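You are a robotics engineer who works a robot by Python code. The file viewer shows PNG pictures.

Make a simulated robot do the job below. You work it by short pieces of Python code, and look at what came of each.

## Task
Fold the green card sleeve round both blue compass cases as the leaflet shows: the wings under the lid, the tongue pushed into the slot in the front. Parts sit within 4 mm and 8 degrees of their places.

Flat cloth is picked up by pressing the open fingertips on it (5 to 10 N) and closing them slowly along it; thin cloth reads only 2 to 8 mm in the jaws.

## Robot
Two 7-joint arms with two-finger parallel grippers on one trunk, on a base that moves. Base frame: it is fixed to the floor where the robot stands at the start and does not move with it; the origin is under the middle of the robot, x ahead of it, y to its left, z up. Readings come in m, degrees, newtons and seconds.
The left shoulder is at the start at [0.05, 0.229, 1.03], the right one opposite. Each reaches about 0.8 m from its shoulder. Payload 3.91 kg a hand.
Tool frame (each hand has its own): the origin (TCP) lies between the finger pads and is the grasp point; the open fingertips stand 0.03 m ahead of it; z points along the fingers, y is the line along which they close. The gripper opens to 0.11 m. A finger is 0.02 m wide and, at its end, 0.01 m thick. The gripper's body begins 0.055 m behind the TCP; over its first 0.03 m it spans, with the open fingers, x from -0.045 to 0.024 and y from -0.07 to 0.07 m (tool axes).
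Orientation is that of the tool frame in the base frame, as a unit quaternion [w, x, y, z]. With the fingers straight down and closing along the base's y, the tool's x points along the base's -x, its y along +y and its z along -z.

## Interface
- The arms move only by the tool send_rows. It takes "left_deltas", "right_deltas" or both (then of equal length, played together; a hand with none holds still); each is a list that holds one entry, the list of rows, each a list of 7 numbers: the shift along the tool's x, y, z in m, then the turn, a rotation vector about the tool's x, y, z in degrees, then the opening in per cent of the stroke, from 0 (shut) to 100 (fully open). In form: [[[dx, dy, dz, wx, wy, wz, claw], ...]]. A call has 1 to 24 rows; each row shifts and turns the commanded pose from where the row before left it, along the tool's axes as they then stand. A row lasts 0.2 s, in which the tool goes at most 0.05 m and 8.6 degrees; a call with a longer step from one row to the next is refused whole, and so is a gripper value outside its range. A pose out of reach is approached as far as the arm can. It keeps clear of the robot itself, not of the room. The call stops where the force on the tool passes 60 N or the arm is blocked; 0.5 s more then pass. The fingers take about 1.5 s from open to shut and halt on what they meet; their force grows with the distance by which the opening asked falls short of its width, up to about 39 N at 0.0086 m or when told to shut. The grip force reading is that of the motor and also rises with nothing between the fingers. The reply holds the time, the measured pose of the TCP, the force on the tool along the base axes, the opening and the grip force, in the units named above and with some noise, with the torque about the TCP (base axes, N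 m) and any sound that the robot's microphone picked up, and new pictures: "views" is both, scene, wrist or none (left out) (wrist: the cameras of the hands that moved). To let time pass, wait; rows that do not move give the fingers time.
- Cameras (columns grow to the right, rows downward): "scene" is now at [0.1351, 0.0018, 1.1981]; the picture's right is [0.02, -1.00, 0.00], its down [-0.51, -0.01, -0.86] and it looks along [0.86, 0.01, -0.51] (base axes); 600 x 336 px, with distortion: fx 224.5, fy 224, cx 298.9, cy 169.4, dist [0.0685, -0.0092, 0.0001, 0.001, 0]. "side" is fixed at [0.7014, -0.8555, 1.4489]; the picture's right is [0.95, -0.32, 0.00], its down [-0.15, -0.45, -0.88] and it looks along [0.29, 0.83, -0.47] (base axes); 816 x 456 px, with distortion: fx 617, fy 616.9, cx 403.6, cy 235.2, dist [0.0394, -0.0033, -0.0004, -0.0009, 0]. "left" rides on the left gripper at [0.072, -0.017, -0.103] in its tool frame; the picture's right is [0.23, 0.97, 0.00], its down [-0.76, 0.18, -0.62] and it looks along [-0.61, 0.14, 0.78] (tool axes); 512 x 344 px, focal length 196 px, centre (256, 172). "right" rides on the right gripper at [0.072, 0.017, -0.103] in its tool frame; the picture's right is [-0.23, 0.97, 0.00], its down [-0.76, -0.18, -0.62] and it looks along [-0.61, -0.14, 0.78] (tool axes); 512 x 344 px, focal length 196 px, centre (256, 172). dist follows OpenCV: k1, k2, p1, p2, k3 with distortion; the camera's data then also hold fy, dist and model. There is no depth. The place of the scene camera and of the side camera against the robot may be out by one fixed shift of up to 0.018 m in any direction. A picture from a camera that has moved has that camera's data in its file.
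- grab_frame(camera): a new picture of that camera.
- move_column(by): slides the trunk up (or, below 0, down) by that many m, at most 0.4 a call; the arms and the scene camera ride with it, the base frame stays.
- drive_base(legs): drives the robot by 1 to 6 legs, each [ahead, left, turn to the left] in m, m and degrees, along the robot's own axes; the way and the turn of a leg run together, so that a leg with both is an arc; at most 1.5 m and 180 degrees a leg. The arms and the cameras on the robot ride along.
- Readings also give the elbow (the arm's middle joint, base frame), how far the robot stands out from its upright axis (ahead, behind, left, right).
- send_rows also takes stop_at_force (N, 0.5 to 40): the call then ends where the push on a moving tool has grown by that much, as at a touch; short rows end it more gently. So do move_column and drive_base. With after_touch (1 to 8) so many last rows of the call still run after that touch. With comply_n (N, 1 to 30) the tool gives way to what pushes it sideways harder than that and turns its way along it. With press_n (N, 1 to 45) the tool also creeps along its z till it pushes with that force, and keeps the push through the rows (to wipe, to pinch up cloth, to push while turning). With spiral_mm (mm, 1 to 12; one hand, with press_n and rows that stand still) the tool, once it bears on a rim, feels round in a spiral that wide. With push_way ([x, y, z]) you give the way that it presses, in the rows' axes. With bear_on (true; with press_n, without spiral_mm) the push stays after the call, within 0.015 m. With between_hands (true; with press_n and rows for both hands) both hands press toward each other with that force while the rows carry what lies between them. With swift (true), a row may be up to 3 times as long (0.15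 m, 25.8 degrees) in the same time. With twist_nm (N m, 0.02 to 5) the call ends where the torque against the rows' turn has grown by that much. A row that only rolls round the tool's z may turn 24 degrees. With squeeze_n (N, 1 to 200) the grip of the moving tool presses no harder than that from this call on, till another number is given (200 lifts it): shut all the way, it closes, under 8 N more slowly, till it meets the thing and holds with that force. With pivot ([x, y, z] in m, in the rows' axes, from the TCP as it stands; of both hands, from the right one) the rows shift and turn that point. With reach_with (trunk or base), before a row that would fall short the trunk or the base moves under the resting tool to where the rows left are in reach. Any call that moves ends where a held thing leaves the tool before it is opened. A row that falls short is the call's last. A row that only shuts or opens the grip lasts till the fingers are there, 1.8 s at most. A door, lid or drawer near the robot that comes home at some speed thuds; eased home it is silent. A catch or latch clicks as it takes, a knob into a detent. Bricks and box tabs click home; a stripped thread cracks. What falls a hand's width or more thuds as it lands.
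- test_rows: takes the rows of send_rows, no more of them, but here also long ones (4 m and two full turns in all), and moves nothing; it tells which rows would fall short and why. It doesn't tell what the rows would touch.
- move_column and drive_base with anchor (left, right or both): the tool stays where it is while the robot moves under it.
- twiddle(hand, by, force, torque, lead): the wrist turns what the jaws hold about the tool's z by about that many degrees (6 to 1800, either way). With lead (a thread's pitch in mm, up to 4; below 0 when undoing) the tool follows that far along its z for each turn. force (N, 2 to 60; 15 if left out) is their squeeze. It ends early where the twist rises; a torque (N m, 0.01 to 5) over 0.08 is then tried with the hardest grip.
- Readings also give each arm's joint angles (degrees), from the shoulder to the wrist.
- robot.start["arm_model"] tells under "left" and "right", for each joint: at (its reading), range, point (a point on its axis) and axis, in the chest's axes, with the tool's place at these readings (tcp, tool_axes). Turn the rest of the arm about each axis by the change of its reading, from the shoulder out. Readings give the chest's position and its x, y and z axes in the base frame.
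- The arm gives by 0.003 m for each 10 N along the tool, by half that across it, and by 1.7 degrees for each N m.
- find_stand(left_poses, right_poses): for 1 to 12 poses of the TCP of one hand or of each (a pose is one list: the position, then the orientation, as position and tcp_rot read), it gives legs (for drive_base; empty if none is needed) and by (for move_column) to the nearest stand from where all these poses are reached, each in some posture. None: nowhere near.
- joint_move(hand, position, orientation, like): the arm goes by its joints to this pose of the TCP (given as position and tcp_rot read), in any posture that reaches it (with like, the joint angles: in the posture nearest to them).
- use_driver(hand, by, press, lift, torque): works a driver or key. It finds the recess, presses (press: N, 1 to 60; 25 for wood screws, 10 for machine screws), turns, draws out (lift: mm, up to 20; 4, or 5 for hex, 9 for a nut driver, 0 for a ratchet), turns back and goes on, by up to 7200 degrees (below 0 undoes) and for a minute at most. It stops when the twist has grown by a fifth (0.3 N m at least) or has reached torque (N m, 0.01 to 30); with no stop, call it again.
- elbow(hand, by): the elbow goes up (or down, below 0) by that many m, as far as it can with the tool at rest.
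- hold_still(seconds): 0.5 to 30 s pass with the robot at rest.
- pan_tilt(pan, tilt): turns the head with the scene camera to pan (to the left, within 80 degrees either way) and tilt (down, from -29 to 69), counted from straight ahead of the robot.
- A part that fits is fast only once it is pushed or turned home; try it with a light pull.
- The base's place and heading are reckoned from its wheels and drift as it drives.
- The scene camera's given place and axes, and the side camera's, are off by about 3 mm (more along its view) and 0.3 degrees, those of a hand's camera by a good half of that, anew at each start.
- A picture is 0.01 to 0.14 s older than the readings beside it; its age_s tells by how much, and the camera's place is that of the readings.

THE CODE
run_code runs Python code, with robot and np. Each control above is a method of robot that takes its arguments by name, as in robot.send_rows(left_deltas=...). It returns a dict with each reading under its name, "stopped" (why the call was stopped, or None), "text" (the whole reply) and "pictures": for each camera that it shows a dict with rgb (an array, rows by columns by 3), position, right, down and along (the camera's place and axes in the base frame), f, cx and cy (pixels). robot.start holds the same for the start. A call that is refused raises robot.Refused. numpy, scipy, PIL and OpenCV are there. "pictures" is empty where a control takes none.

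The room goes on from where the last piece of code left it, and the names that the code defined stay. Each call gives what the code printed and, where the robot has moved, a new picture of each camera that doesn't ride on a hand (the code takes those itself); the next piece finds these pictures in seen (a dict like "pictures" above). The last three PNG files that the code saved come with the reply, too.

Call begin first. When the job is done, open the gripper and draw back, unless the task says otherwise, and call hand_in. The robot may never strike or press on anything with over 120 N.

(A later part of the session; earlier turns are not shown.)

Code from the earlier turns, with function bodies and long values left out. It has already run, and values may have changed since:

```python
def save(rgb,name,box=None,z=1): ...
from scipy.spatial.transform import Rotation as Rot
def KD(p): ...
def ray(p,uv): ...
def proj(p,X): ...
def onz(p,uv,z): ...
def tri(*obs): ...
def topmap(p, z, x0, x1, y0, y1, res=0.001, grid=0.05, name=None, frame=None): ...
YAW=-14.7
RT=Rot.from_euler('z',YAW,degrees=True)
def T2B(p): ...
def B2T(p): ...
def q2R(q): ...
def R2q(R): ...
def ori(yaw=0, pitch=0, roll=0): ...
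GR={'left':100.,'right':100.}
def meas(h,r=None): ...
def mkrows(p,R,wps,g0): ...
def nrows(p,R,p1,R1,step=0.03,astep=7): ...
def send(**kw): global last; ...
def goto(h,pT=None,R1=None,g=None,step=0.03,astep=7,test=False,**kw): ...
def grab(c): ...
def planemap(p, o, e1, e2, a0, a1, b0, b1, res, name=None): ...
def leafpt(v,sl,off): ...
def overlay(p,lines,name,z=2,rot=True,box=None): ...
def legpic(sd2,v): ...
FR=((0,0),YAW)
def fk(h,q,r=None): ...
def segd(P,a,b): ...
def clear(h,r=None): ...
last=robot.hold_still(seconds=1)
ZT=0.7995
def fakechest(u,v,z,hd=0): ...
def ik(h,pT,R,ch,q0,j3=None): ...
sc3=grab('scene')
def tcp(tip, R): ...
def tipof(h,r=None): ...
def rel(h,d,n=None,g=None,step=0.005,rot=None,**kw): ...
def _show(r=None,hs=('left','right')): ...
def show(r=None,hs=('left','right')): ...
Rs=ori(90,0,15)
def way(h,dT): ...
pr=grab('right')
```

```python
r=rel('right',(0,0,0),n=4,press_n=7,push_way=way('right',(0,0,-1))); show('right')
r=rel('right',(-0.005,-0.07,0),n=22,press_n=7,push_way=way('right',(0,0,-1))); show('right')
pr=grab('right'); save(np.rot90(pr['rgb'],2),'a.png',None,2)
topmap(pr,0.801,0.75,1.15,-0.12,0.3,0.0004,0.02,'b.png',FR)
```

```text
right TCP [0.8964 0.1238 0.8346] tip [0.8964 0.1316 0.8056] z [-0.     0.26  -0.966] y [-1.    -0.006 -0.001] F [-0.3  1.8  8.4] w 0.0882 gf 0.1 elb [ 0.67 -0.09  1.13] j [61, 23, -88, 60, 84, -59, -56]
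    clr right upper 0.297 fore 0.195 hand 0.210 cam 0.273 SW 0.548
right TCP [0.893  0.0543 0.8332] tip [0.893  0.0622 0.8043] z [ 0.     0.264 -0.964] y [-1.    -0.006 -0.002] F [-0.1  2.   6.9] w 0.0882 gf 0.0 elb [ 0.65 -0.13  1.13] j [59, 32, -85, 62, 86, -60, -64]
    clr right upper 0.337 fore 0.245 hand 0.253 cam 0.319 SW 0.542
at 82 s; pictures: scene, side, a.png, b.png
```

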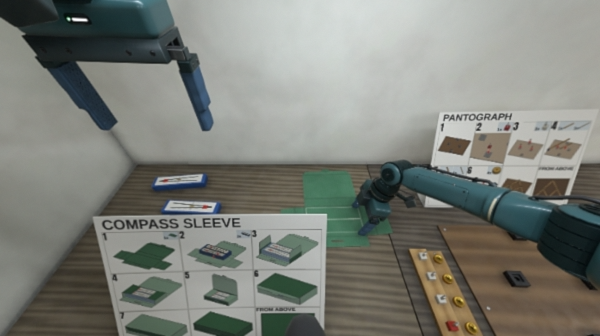

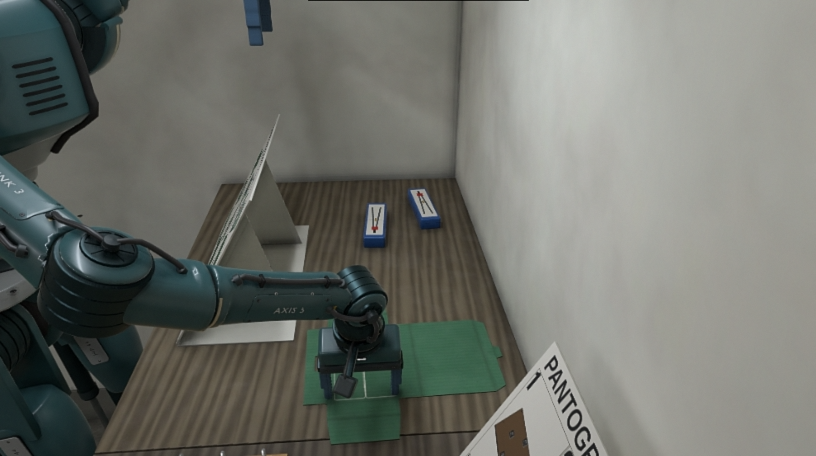

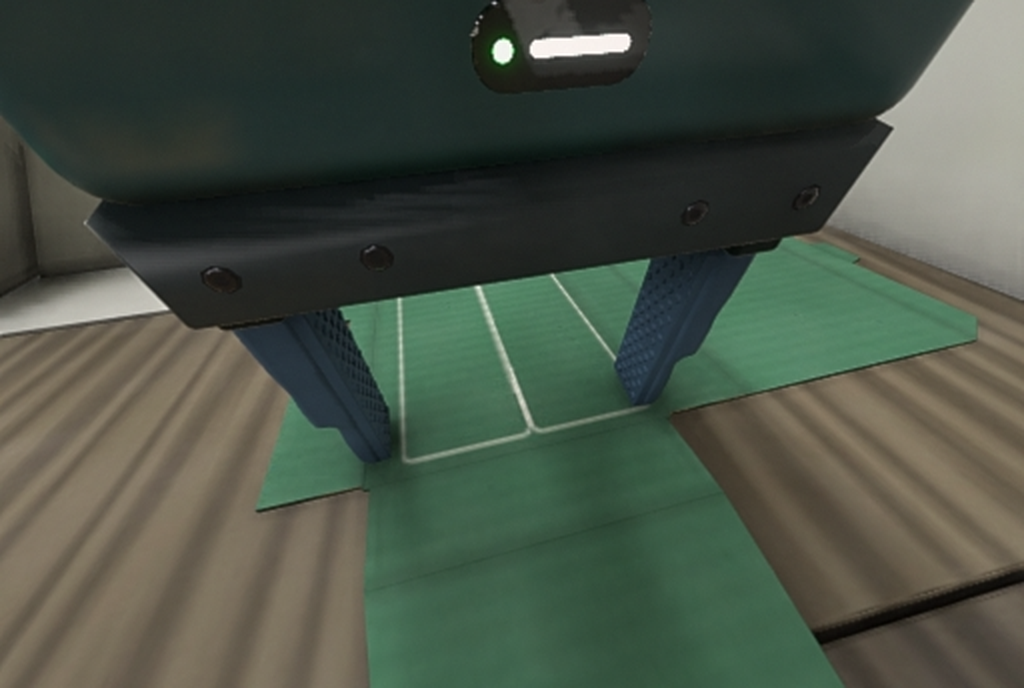

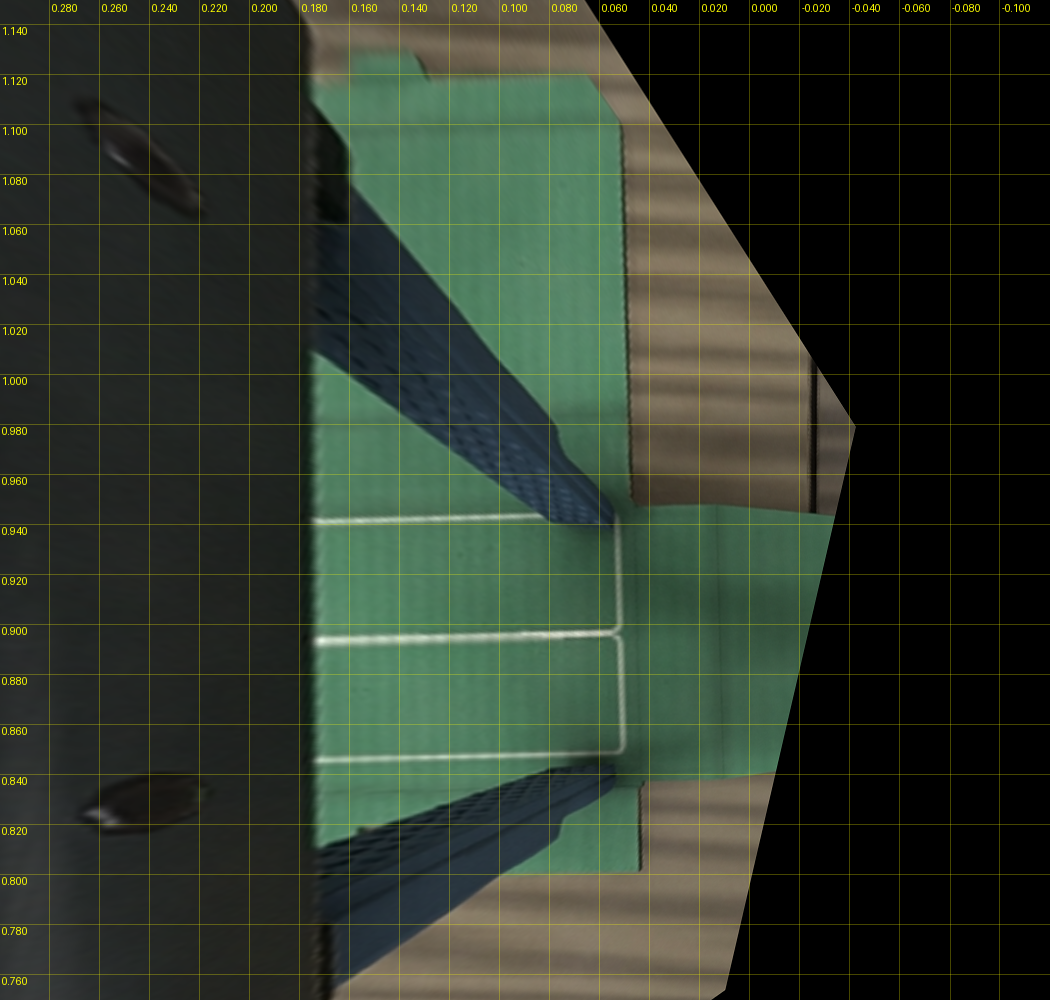

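```python
r=rel('right',(-0.010,-0.046,0),n=16,press_n=7,push_way=way('right',(0,0,-1))); show('right')
r=rel('right',(0,0,0.05),step=0.01)
r=goto('right',(0.86,0.06,0.96),ori(10,0)); show('right')
pr=grab('right'); save(np.rot90(pr['rgb'],2),'a.png',None,2)
topmap(pr,0.801,0.75,1.15,-0.15,0.3,0.0004,0.02,'b.png',FR)
r=goto('right',(0.80,0.05,1.15),ori(10,0))
r=goto('right',(0.70,0.05,1.27),ori(10,0)); show('right')
```

```text
right TCP [0.8828 0.0065 0.8335] tip [0.8828 0.0145 0.8046] z [-0.002  0.264 -0.965] y [-1.    -0.006  0.001] F [-0.6  2.8  6.8] w 0.0884 gf 0.1 elb [ 0.63 -0.15  1.14] j [58, 38, -83, 64, 88, -60, -68]
    clr right upper 0.361 fore 0.280 hand 0.284 cam 0.351 SW 0.537
right TCP [0.8583 0.0598 0.9598] tip [0.8583 0.0596 0.9298] z [-0.001 -0.004 -1.   ] y [-0.17   0.985 -0.004] F [-0.1  0.1  0.7] w 0.0883 gf 0.0 elb [ 0.65 -0.16  1.18] j [69, 38, -83, 89, 74, -84, 41]
    clr right upper 0.369 fore 0.206 hand 0.185 cam 0.158 SW 0.461
right TCP [0.697  0.0487 1.2701] tip [0.6969 0.0488 1.2401] z [-0.001  0.004 -1.   ] y [-0.174  0.985  0.004] F [ 0.2 -1.   0. ] w 0.0883 gf 0.0 elb [ 0.6  -0.22  1.36] j [114, 52, -78, 119, 119, -108, 62]
    clr right upper 0.416 fore 0.429 hand 0.259 cam 0.368 SW 0.342
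at 93 s; pictures: scene, side, a.png, b.png
```

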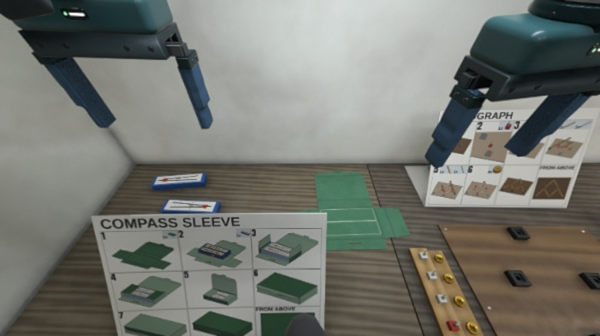

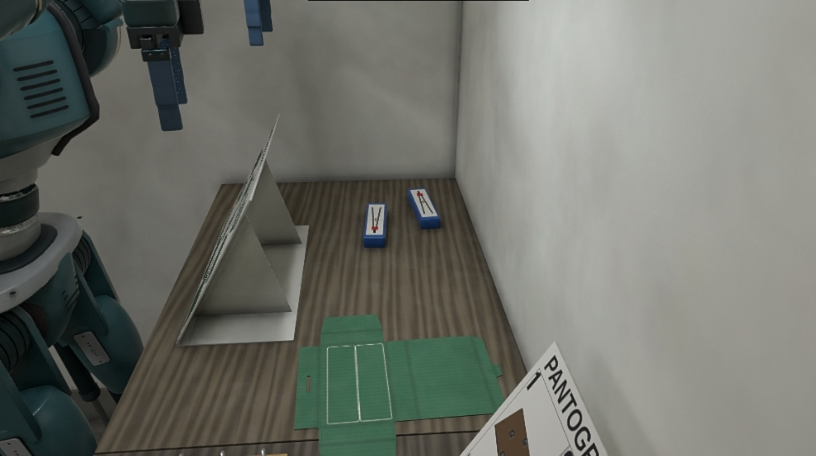

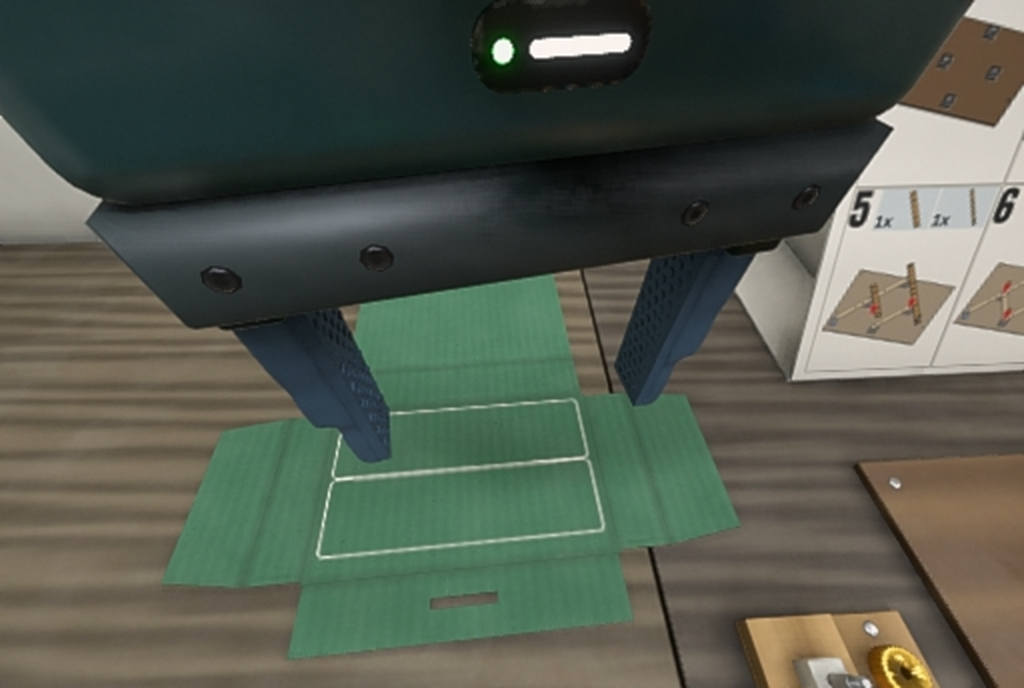

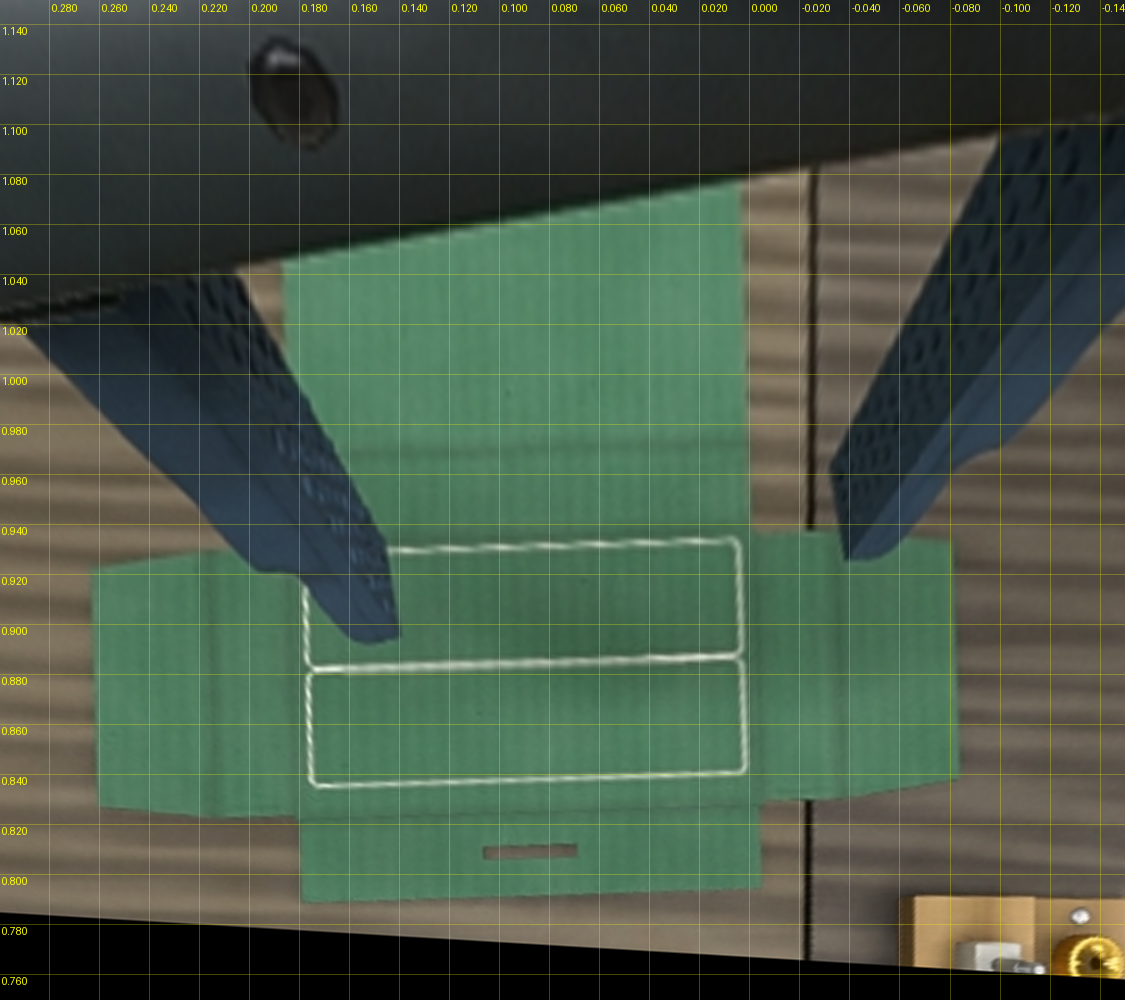

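```python
def base():
    x,y,hd=last['robot x, y, heading']; p=B2T((x,y,0)); return p[0],p[1],hd-YAW
def leg_to(u,v,cur=None):
    u0,v0,h0=cur or base(); d=Rot.from_euler('z',-h0,degrees=True).apply([u-u0,v-v0,0]); return [float(d[0]),float(d[1]),0.]
def drive(legs):
    global last
    last=robot.drive_base(legs=legs); print('base',np.round(base(),4),'chest',B2T(last['chest position']),last['stopped'])
print(base())
u0,v0,h0=base()
drive([leg_to(0.305,v0),[0,0,-25-h0]])
drive([leg_to(0.305,0.42)])
show()
```

```text
(np.float64(0.36711222958162765), np.float64(0.2482845562889611), -0.3000000000000007)
base [  0.3059   0.2482 -24.4   ] chest [0.3058 0.2501 1.2687] None
base [  0.3083   0.4242 -24.6   ] chest [0.3076 0.4195 1.2676] None
left TCP [0.7264 0.424  1.2829] tip [0.7264 0.4239 1.2529] z [ 0.002 -0.004 -1.   ] y [ 0.42   0.908 -0.003] F [ 0.1 -0.9  0.4] w 0.1101 gf 0.0 elb [0.71 0.71 1.4 ] j [124, 45, -93, 108, 119, -102, 65]
right TCP [0.5243 0.1008 1.2687] tip [0.5243 0.101  1.2387] z [ 0.002  0.006 -1.   ] y [0.248 0.969 0.006] F [ 0.1 -0.2  0.5] w 0.0883 gf 0.0 elb [ 0.32 -0.1   1.36] j [114, 52, -78, 119, 119, -108, 62]
    clr left upper 0.315 fore 0.351 hand 0.224 cam 0.335 SW 0.389
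    clr right upper 0.514 fore 0.461 hand 0.309 cam 0.425 SW 0.342
at 97 s; pictures: scene, side
```

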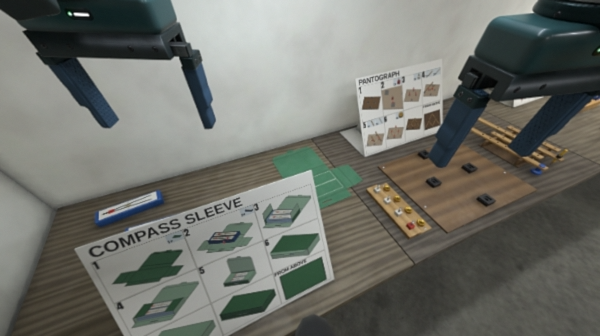

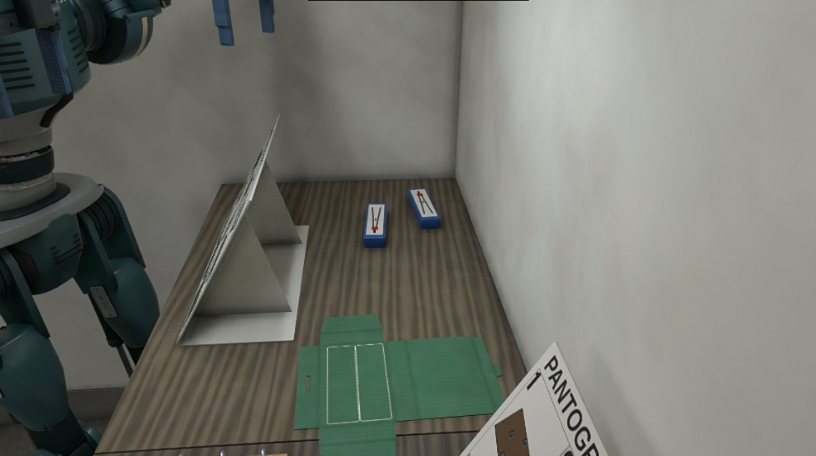

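```python
r=goto('left',(0.90,0.56,1.12),ori(-10,0)); show('left')
last=robot.elbow(hand='left',by=0.08); show('left')
r=goto('left',(0.94,0.60,1.0),ori(-10,5)); show('left')
pl1=grab('left'); save(np.rot90(pl1['rgb'],2),'a.png',None,2)
topmap(pl1,ZT+0.03,0.85,1.13,0.45,0.85,0.0004,0.02,'b.png',FR)
```

```text
left TCP [0.8985 0.5598 1.1184] tip [0.8984 0.5598 1.0884] z [-0.004 -0.    -1.   ] y [ 0.182  0.983 -0.001] F [-0.9  0.1 -0.3] w 0.1101 gf 0.1 elb [0.7  0.78 1.31] j [105, 62, -104, 91, 97, -89, 41]
    clr left upper 0.283 fore 0.265 hand 0.179 cam 0.190 SW 0.455
left TCP [0.8984 0.5598 1.1185] tip [0.8982 0.5598 1.0885] z [-0.004 -0.    -1.   ] y [ 0.182  0.983 -0.001] F [ 0.1 -0.4 -0.2] w 0.1101 gf 0.1 elb [0.69 0.76 1.38] j [130, 54, -141, 91, 113, -74, 37]
    clr left upper 0.320 fore 0.293 hand 0.178 cam 0.190 SW 0.455
left TCP [0.9425 0.5994 1.0006] tip [0.9452 0.5993 0.9707] z [ 0.088 -0.004 -0.996] y [0.17  0.985 0.011] F [-0.2 -0.1  0.4] w 0.1101 gf 0.0 elb [0.71 0.78 1.29] j [100, 61, -120, 82, 94, -65, 35]
    clr left upper 0.269 fore 0.207 hand 0.205 cam 0.137 SW 0.484
at 103 s; pictures: scene, side, a.png, b.png
```

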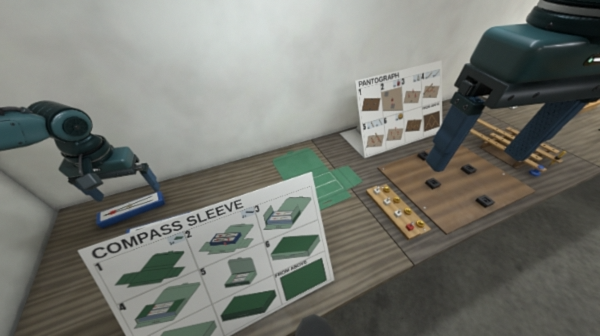

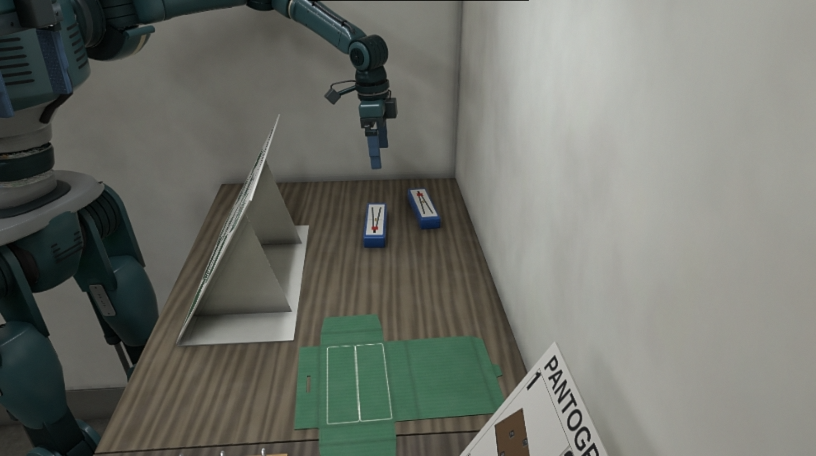

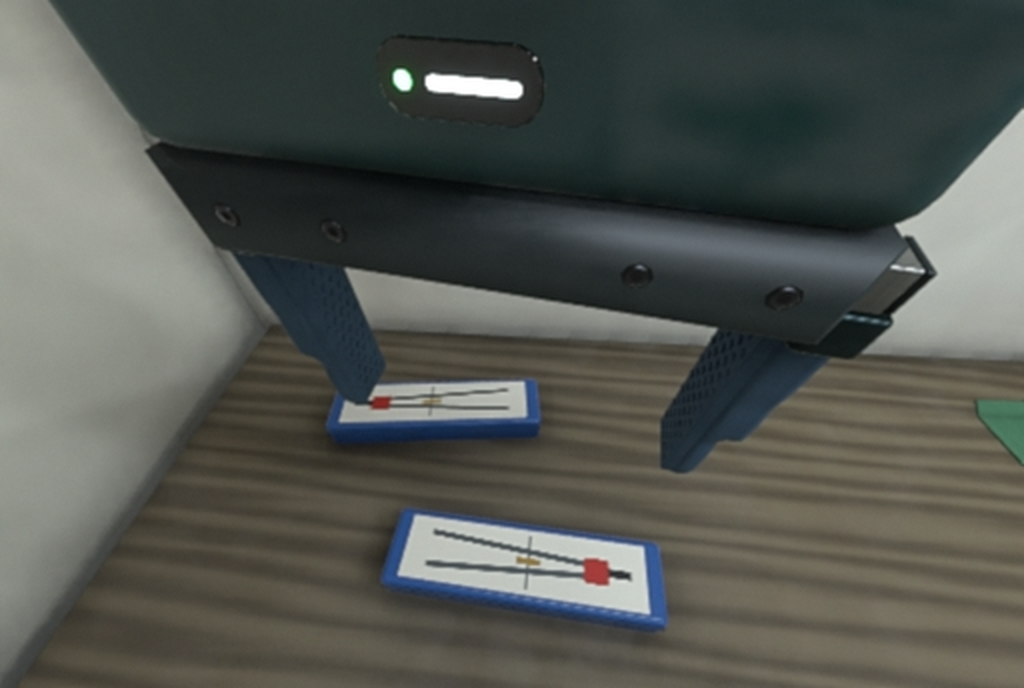

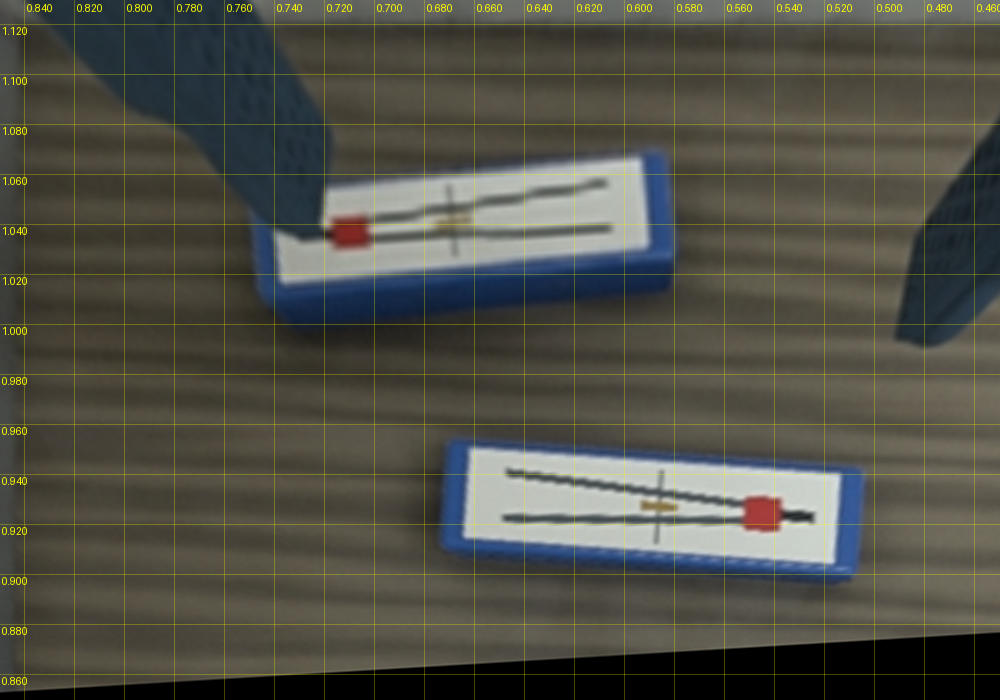

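```python
r=goto('left',(0.9275,0.589,0.96),ori(86.1,0),g=75); show('left')
r=goto('left',(0.9275,0.589,0.90),ori(86.1,0)); show('left')
pl2=grab('left'); save(np.rot90(pl2['rgb'],2),'a.png',None,2)
topmap(pl2,ZT+0.03,0.85,1.13,0.45,0.85,0.0004,0.02,'b.png',FR)
def redc(p,guessT,rad=25):
    uv=proj(p,T2B(guessT))[0]; im=np.asarray(p['rgb']).astype(float)
    m=(im[...,0]>1.7*im[...,1])&(im[...,0]>1.7*im[...,2])&(im[...,0]>60)
    ys,xs=np.nonzero(m); k=(xs-uv[0])**2+(ys-uv[1])**2<rad**2
    return np.array([xs[k].mean(),ys[k].mean()])
a=redc(pl1,(0.924,0.545,0.83));b=redc(pl2,(0.924,0.545,0.83))
X,e=tri((pl1,a),(pl2,b)); print(B2T(X),e)
```

```text
left TCP [0.9281 0.5896 0.9591] tip [0.9282 0.5897 0.9291] z [ 0.004  0.002 -1.   ] y [-0.998  0.064 -0.004] F [ 0.4 -0.3  0.8] w 0.0833 gf 0.0 elb [0.72 0.76 1.28] j [95, 57, -122, 79, 98, -63, 130]
    clr left upper 0.253 fore 0.185 hand 0.196 cam 0.192 SW 0.494
left TCP [0.9275 0.5919 0.9027] tip [0.9275 0.5919 0.8727] z [-0.001 -0.002 -1.   ] y [-0.998  0.064  0.001] F [-0.7 -0.2 -0.5] w 0.0833 gf 0.0 elb [0.73 0.74 1.26] j [86, 53, -121, 73, 99, -56, 128]
    clr left upper 0.226 fore 0.154 hand 0.196 cam 0.199 SW 0.514
[0.9281 0.545  0.8214] [0.0023, 0.0023]
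at 108 s; pictures: scene, side, a.png, b.png
```

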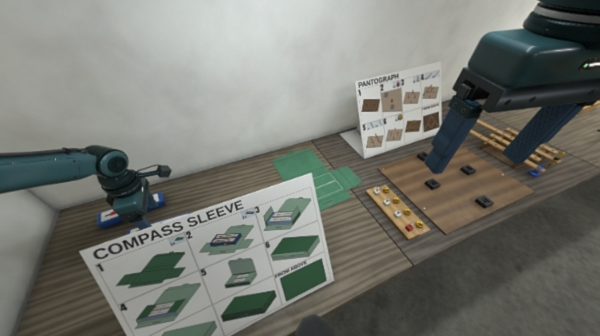

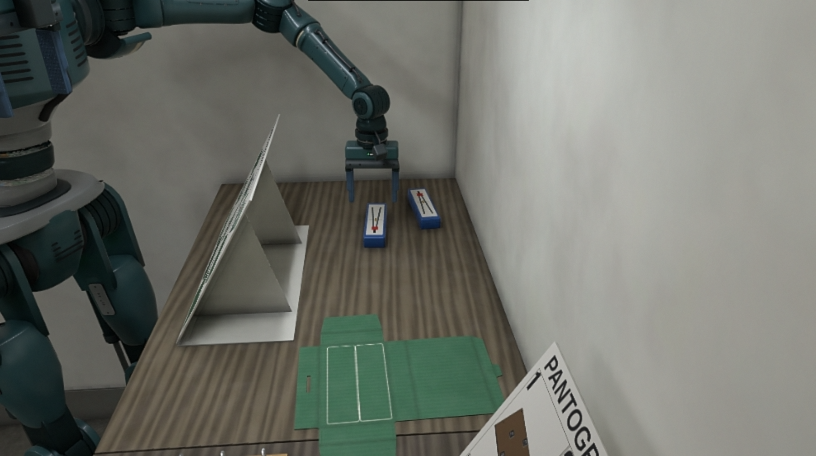

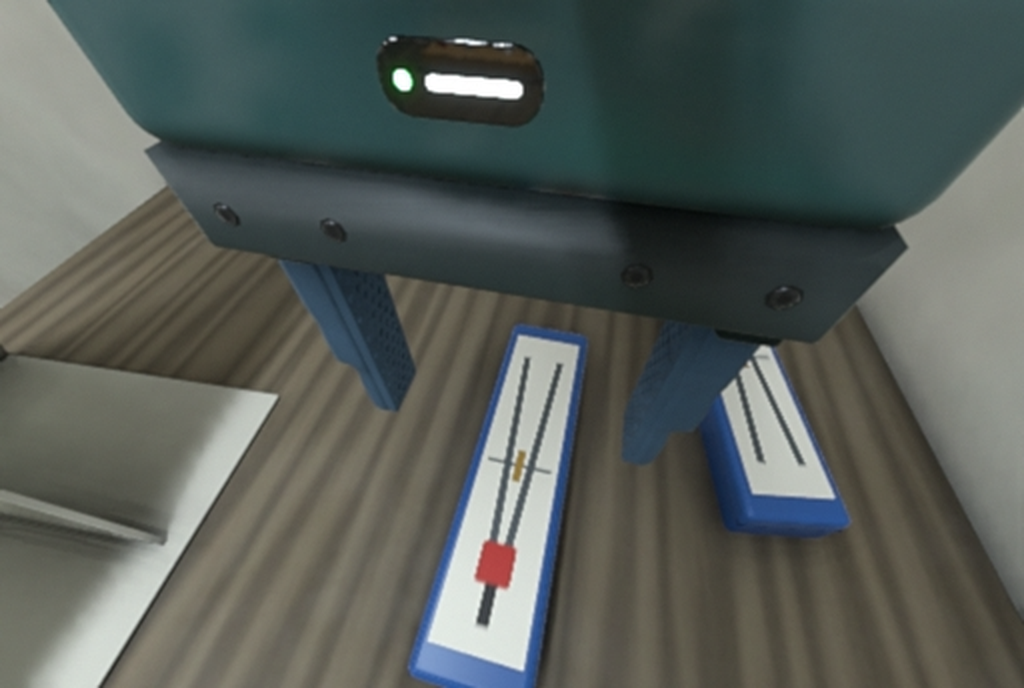

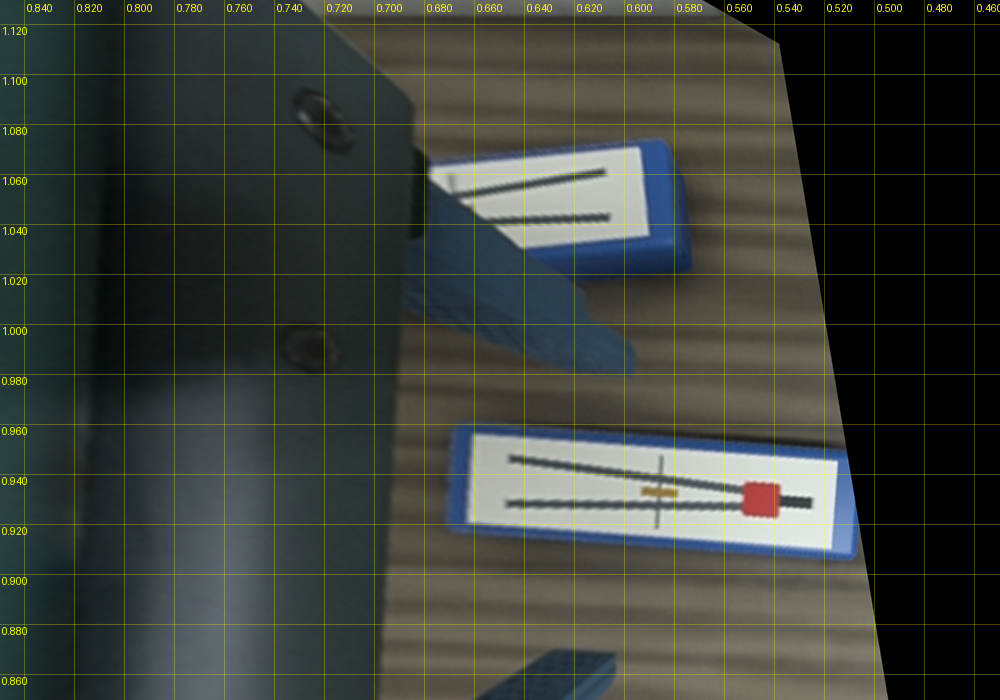

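```python
def fingerlines(h,r=None):
    r=r or last; p,R=meas(h,r); w=r[h+'_grip_width']/2; L=[]
    for sg in (1,-1):
        q=[(-.01,sg*w,0.0),(-.01,sg*w,0.03),(.01,sg*w,0.03),(.01,sg*w,0.0)]
        L.append(([p+R.apply(x) for x in q],'red'))
        q=[(.01,sg*w,0.03),(.01,sg*(w+.01),0.03),(.01,sg*(w+.01),0.01)]
        L.append(([p+R.apply(x) for x in q],'yellow'))
    return L
rl=robot.grab_frame(camera='left'); pl=rl['pictures']['left']; print(rl.keys())
overlay(pl,fingerlines('left'),'a.png',6,True,(170,90,360,190))
pr=grab('right'); overlay(pr,fingerlines('right'),'b.png',6,True,(160,90,360,190))
for h,p_ in(('left',pl),('right',pr)):
    p,R=meas(h); print(R.inv().apply(p_['position']-p),R.inv().apply(p_['right']),R.inv().apply(p_['down']),R.inv().apply(p_['along']))
```

```text
dict_keys(['stopped', 'text', 'taken', 'pictures'])
[ 0.072  -0.0178 -0.1027] [0.2272 0.9739 0.0009] [-0.7626  0.1785 -0.6218] [-0.6057  0.1405  0.7832]
[ 0.0727  0.0155 -0.1035] [-0.2287  0.9735  0.0023] [-0.7625 -0.1777 -0.6222] [-0.6052 -0.144   0.7829]
at 108 s; pictures: a.png, b.png
```

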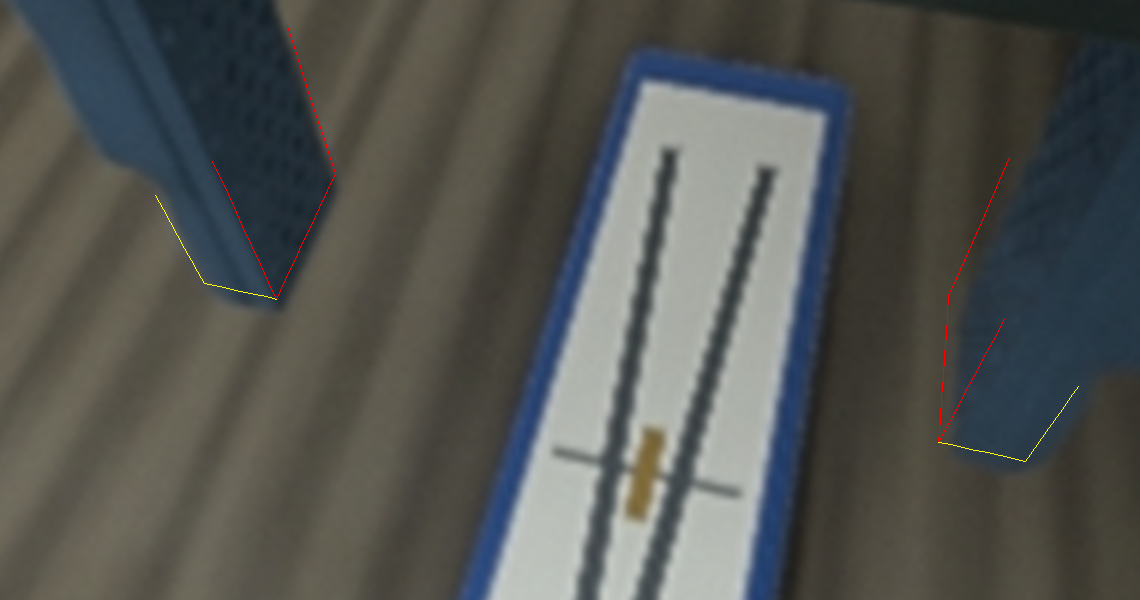

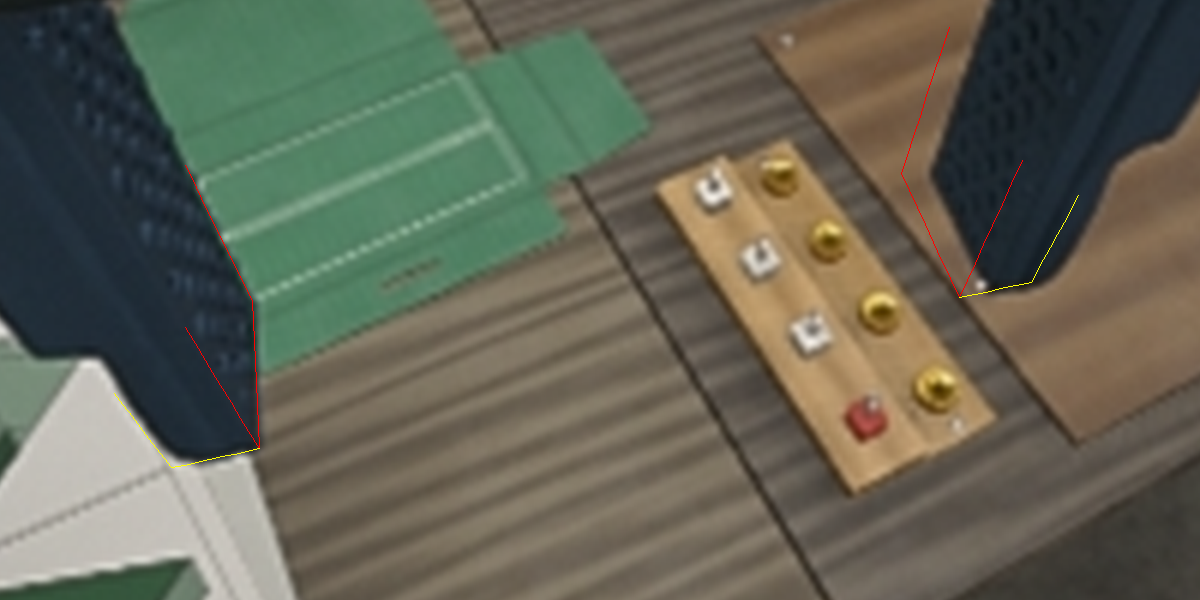

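```python
CAMFIX={'left':(0.0011,0.0011),'right':(0.0017,0.0)}
def grab(c):
    p=dict(robot.grab_frame(camera=c)['pictures'][c])
    if c in CAMFIX:
        p['position0']=np.array(p['position']); p['position']=np.array(p['position'])+CAMFIX[c][0]*np.array(p['right'])+CAMFIX[c][1]*np.array(p['down'])
    p['read']=last
    return p
r=goto('left',(0.931,0.588,0.87),ori(86.1,0),step=0.015); show('left')
r=goto('left',(0.931,0.588,0.839),ori(86.1,0),step=0.005,stop_at_force=5); show('left')
pl=grab('left'); topmap(pl,ZT+0.03,0.87,1.0,0.47,0.70,0.00025,0.01,'a.png',FR)
r=rel('left',(0,0,0),n=3,g=0,squeeze_n=12); show('left')
pl=grab('left'); topmap(pl,ZT+0.03,0.87,1.0,0.47,0.70,0.00025,0.01,'b.png',FR)
```

```text
left TCP [0.9304 0.5867 0.868 ] tip [0.9304 0.5869 0.838 ] z [-0.001  0.006 -1.   ] y [-0.997  0.072  0.001] F [-1.2  0.4  0.2] w 0.0833 gf 0.0 elb [0.73 0.73 1.23] j [82, 50, -121, 68, 100, -53, 126]
    clr left upper 0.201 fore 0.135 hand 0.196 cam 0.213 SW 0.526
left TCP [0.9311 0.5874 0.8386] tip [0.9311 0.5874 0.8086] z [ 0.  0. -1.] y [-0.998  0.066  0.   ] F [-0.9  0.5  0. ] w 0.0833 gf 0.0 elb [0.74 0.72 1.21] j [78, 48, -120, 63, 101, -51, 124]
    clr left upper 0.180 fore 0.120 hand 0.191 cam 0.207 SW 0.539
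left TCP [0.9312 0.5873 0.8387] tip [0.9313 0.5874 0.8087] z [ 0.001  0.002 -1.   ] y [-0.998  0.066 -0.001] F [-0.6 -0.6  0.1] w 0.0456 gf 11.0 elb [0.74 0.72 1.21] j [78, 48, -120, 63, 101, -51, 124]
    clr left upper 0.180 fore 0.120 hand 0.191 cam 0.207 SW 0.539
at 115 s; pictures: scene, side, a.png, b.png
```

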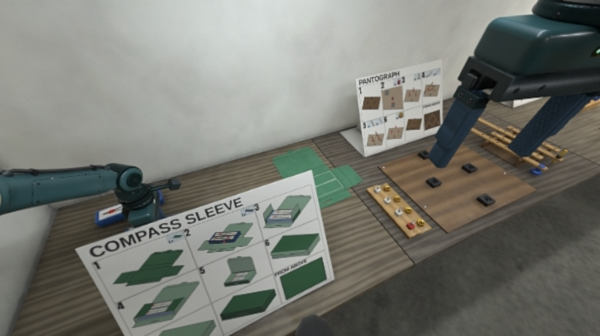

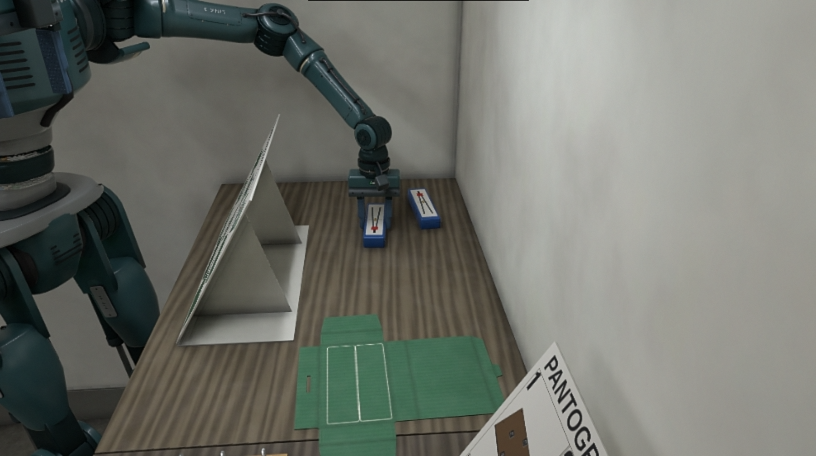

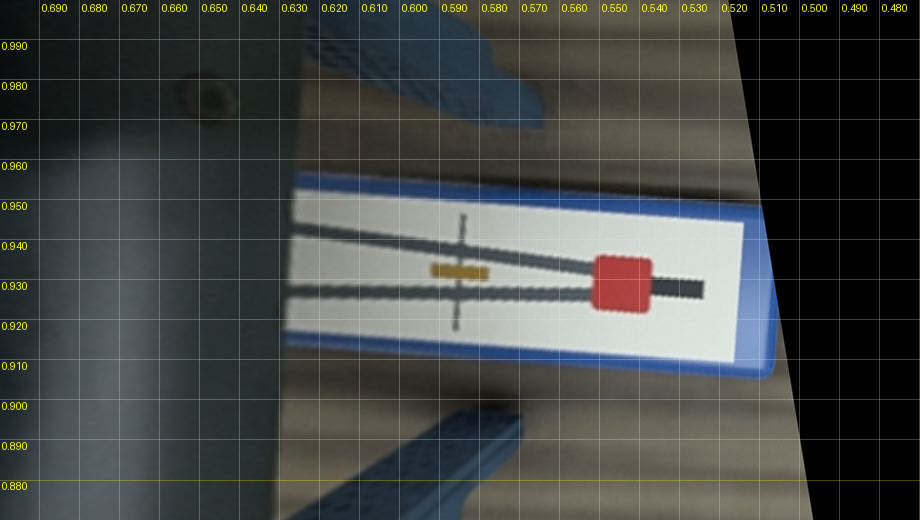

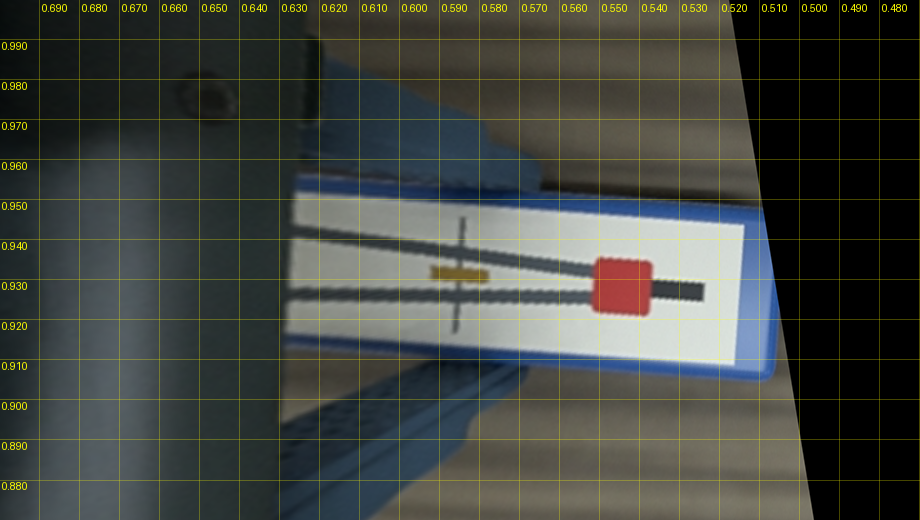

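```python
r=rel('left',(0,0,0.04),step=0.008); last=robot.hold_still(seconds=2); show('left')
r=goto('left',(0.92,0.56,1.02),ori(86.1,0)); 
r=goto('left',(0.91,0.48,1.16),ori(86.1,0)); show('left')
r=goto('left',(0.90,0.42,1.17),ori(0,0)); 
r=goto('left',(0.88,0.40,1.17),ori(-90,0)); show('left')
```

```text
left TCP [0.932  0.5869 0.8792] tip [0.932  0.5869 0.8492] z [ 0.  0. -1.] y [-0.998  0.066  0.   ] F [ 0.4 -0.2  0.2] w 0.0456 gf 11.1 elb [0.73 0.74 1.24] j [83, 52, -119, 69, 99, -55, 126]
    clr left upper 0.206 fore 0.141 hand 0.200 cam 0.210 SW 0.523
left TCP [0.9083 0.4796 1.1611] tip [0.9083 0.4797 1.1311] z [-0.     0.003 -1.   ] y [-0.998  0.067  0.   ] F [-0.1  0.1 -0.3] w 0.0002 gf 30.4 elb [0.72 0.72 1.35] j [114, 47, -112, 82, 106, -88, 142]
    clr left upper 0.289 fore 0.299 hand 0.205 cam 0.269 SW 0.484
left TCP [0.8797 0.4004 1.1688] tip [0.8798 0.4004 1.1388] z [ 0.003  0.    -1.   ] y [1.    0.003 0.003] F [-0.5  0.2 -0.3] w 0.0002 gf 30.4 elb [0.75 0.67 1.34] j [106, 39, -98, 82, 102, -93, -22]
    clr left upper 0.269 fore 0.281 hand 0.185 cam 0.260 SW 0.486
at 128 s; pictures: scene, side
```

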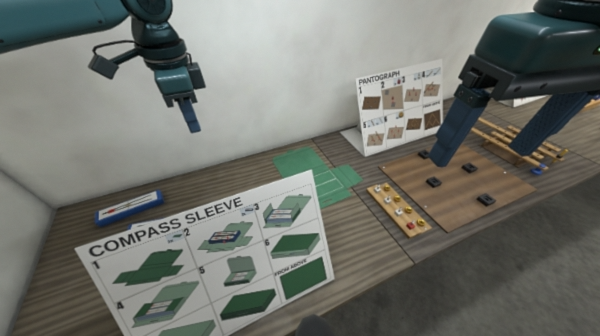

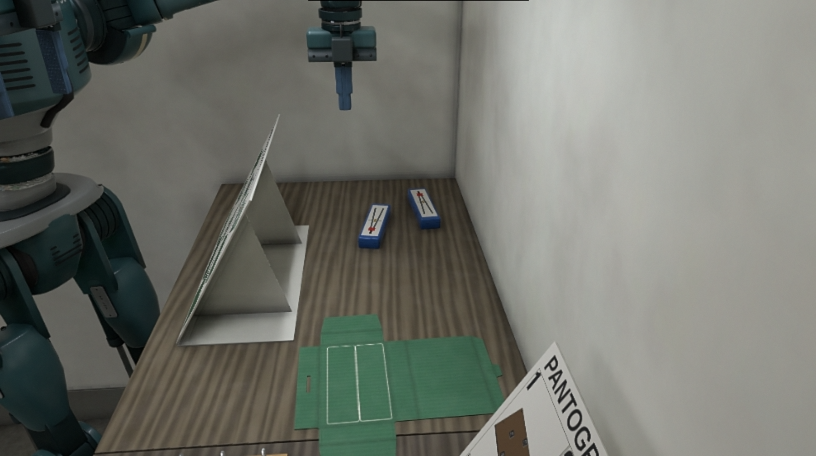

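```python
LOG=[]
def extra(r): return [l for l in r['text'].split('\n') if not l.startswith(('clock','left_','right_','trunk','robot x','stands','chest','head','left joints allow','right joints allow','stops so far'))]
def send(**kw):
    global last
    kw.setdefault('views','none')
    last=robot.send_rows(**kw); LOG.append(last['text'])
    ex=extra(last)
    if ex: print('  !!',[e[:150] for e in ex])
    return last
def _show(r=None,hs=('left','right')):
    r=r or last
    for h in hs:
        p,R=meas(h,r); M=(RT.inv()*R).as_matrix()
        print(h,'TCP',B2T(p),'tip',tipof(h,r),'z',M[:,2].round(3),'y',M[:,1].round(3),'F',B2T(r[h+'_wrist_force']).round(1),'w',r[h+'_grip_width'],'gf',r[h+'_gripper_force'],'elb',B2T(r[h+'_elbow']).round(2),'j',[int(x) for x in r[h+'_joint angles']])
print(last['text'][-400:])
r=goto('left',(0.90,0.48,1.10),ori(0,0),g=75)
r=goto('left',(0.92,0.56,1.0),ori(78,0))
r=goto('left',(0.925,0.585,0.91),ori(78,0)); show('left')
pl=grab('left'); save(np.rot90(pl['rgb'],2),'a.png',None,2)
topmap(pl,0.826,0.85,1.02,0.47,0.72,0.00025,0.01,'b.png',FR)
```

```text
62.7]
right_elbow: [0.289, -0.1771, 1.3562]
left joints allow a turn about the tool's z of: [150.0, -200.0]
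trunk travel left (down, up): [-0.491, 0.012]
robot x, y, heading: [0.406, 0.3325, -39.3]
stands out: [0.589, 0.295, 0.476, 0.526]
chest position: [0.4042, 0.3293, 1.2674]
chest axes: [[0.7718, -0.6359, 0.0], [0.6359, 0.7718, 0.0], [0.0, 0.0, 1.0]]
head pan, tilt: [0.0, 45.0]
stops so far: 1
left TCP [0.9261 0.5841 0.9077] tip [0.926  0.5841 0.8777] z [-0.003 -0.    -1.   ] y [-0.978  0.21   0.003] F [ 0.1 -0.3  1.2] w 0.0826 gf 0.0 elb [0.72 0.75 1.24] j [82, 55, -112, 75, 93, -61, 122]
    clr left upper 0.218 fore 0.150 hand 0.195 cam 0.186 SW 0.508
at 135 s; pictures: scene, side, a.png, b.png
```

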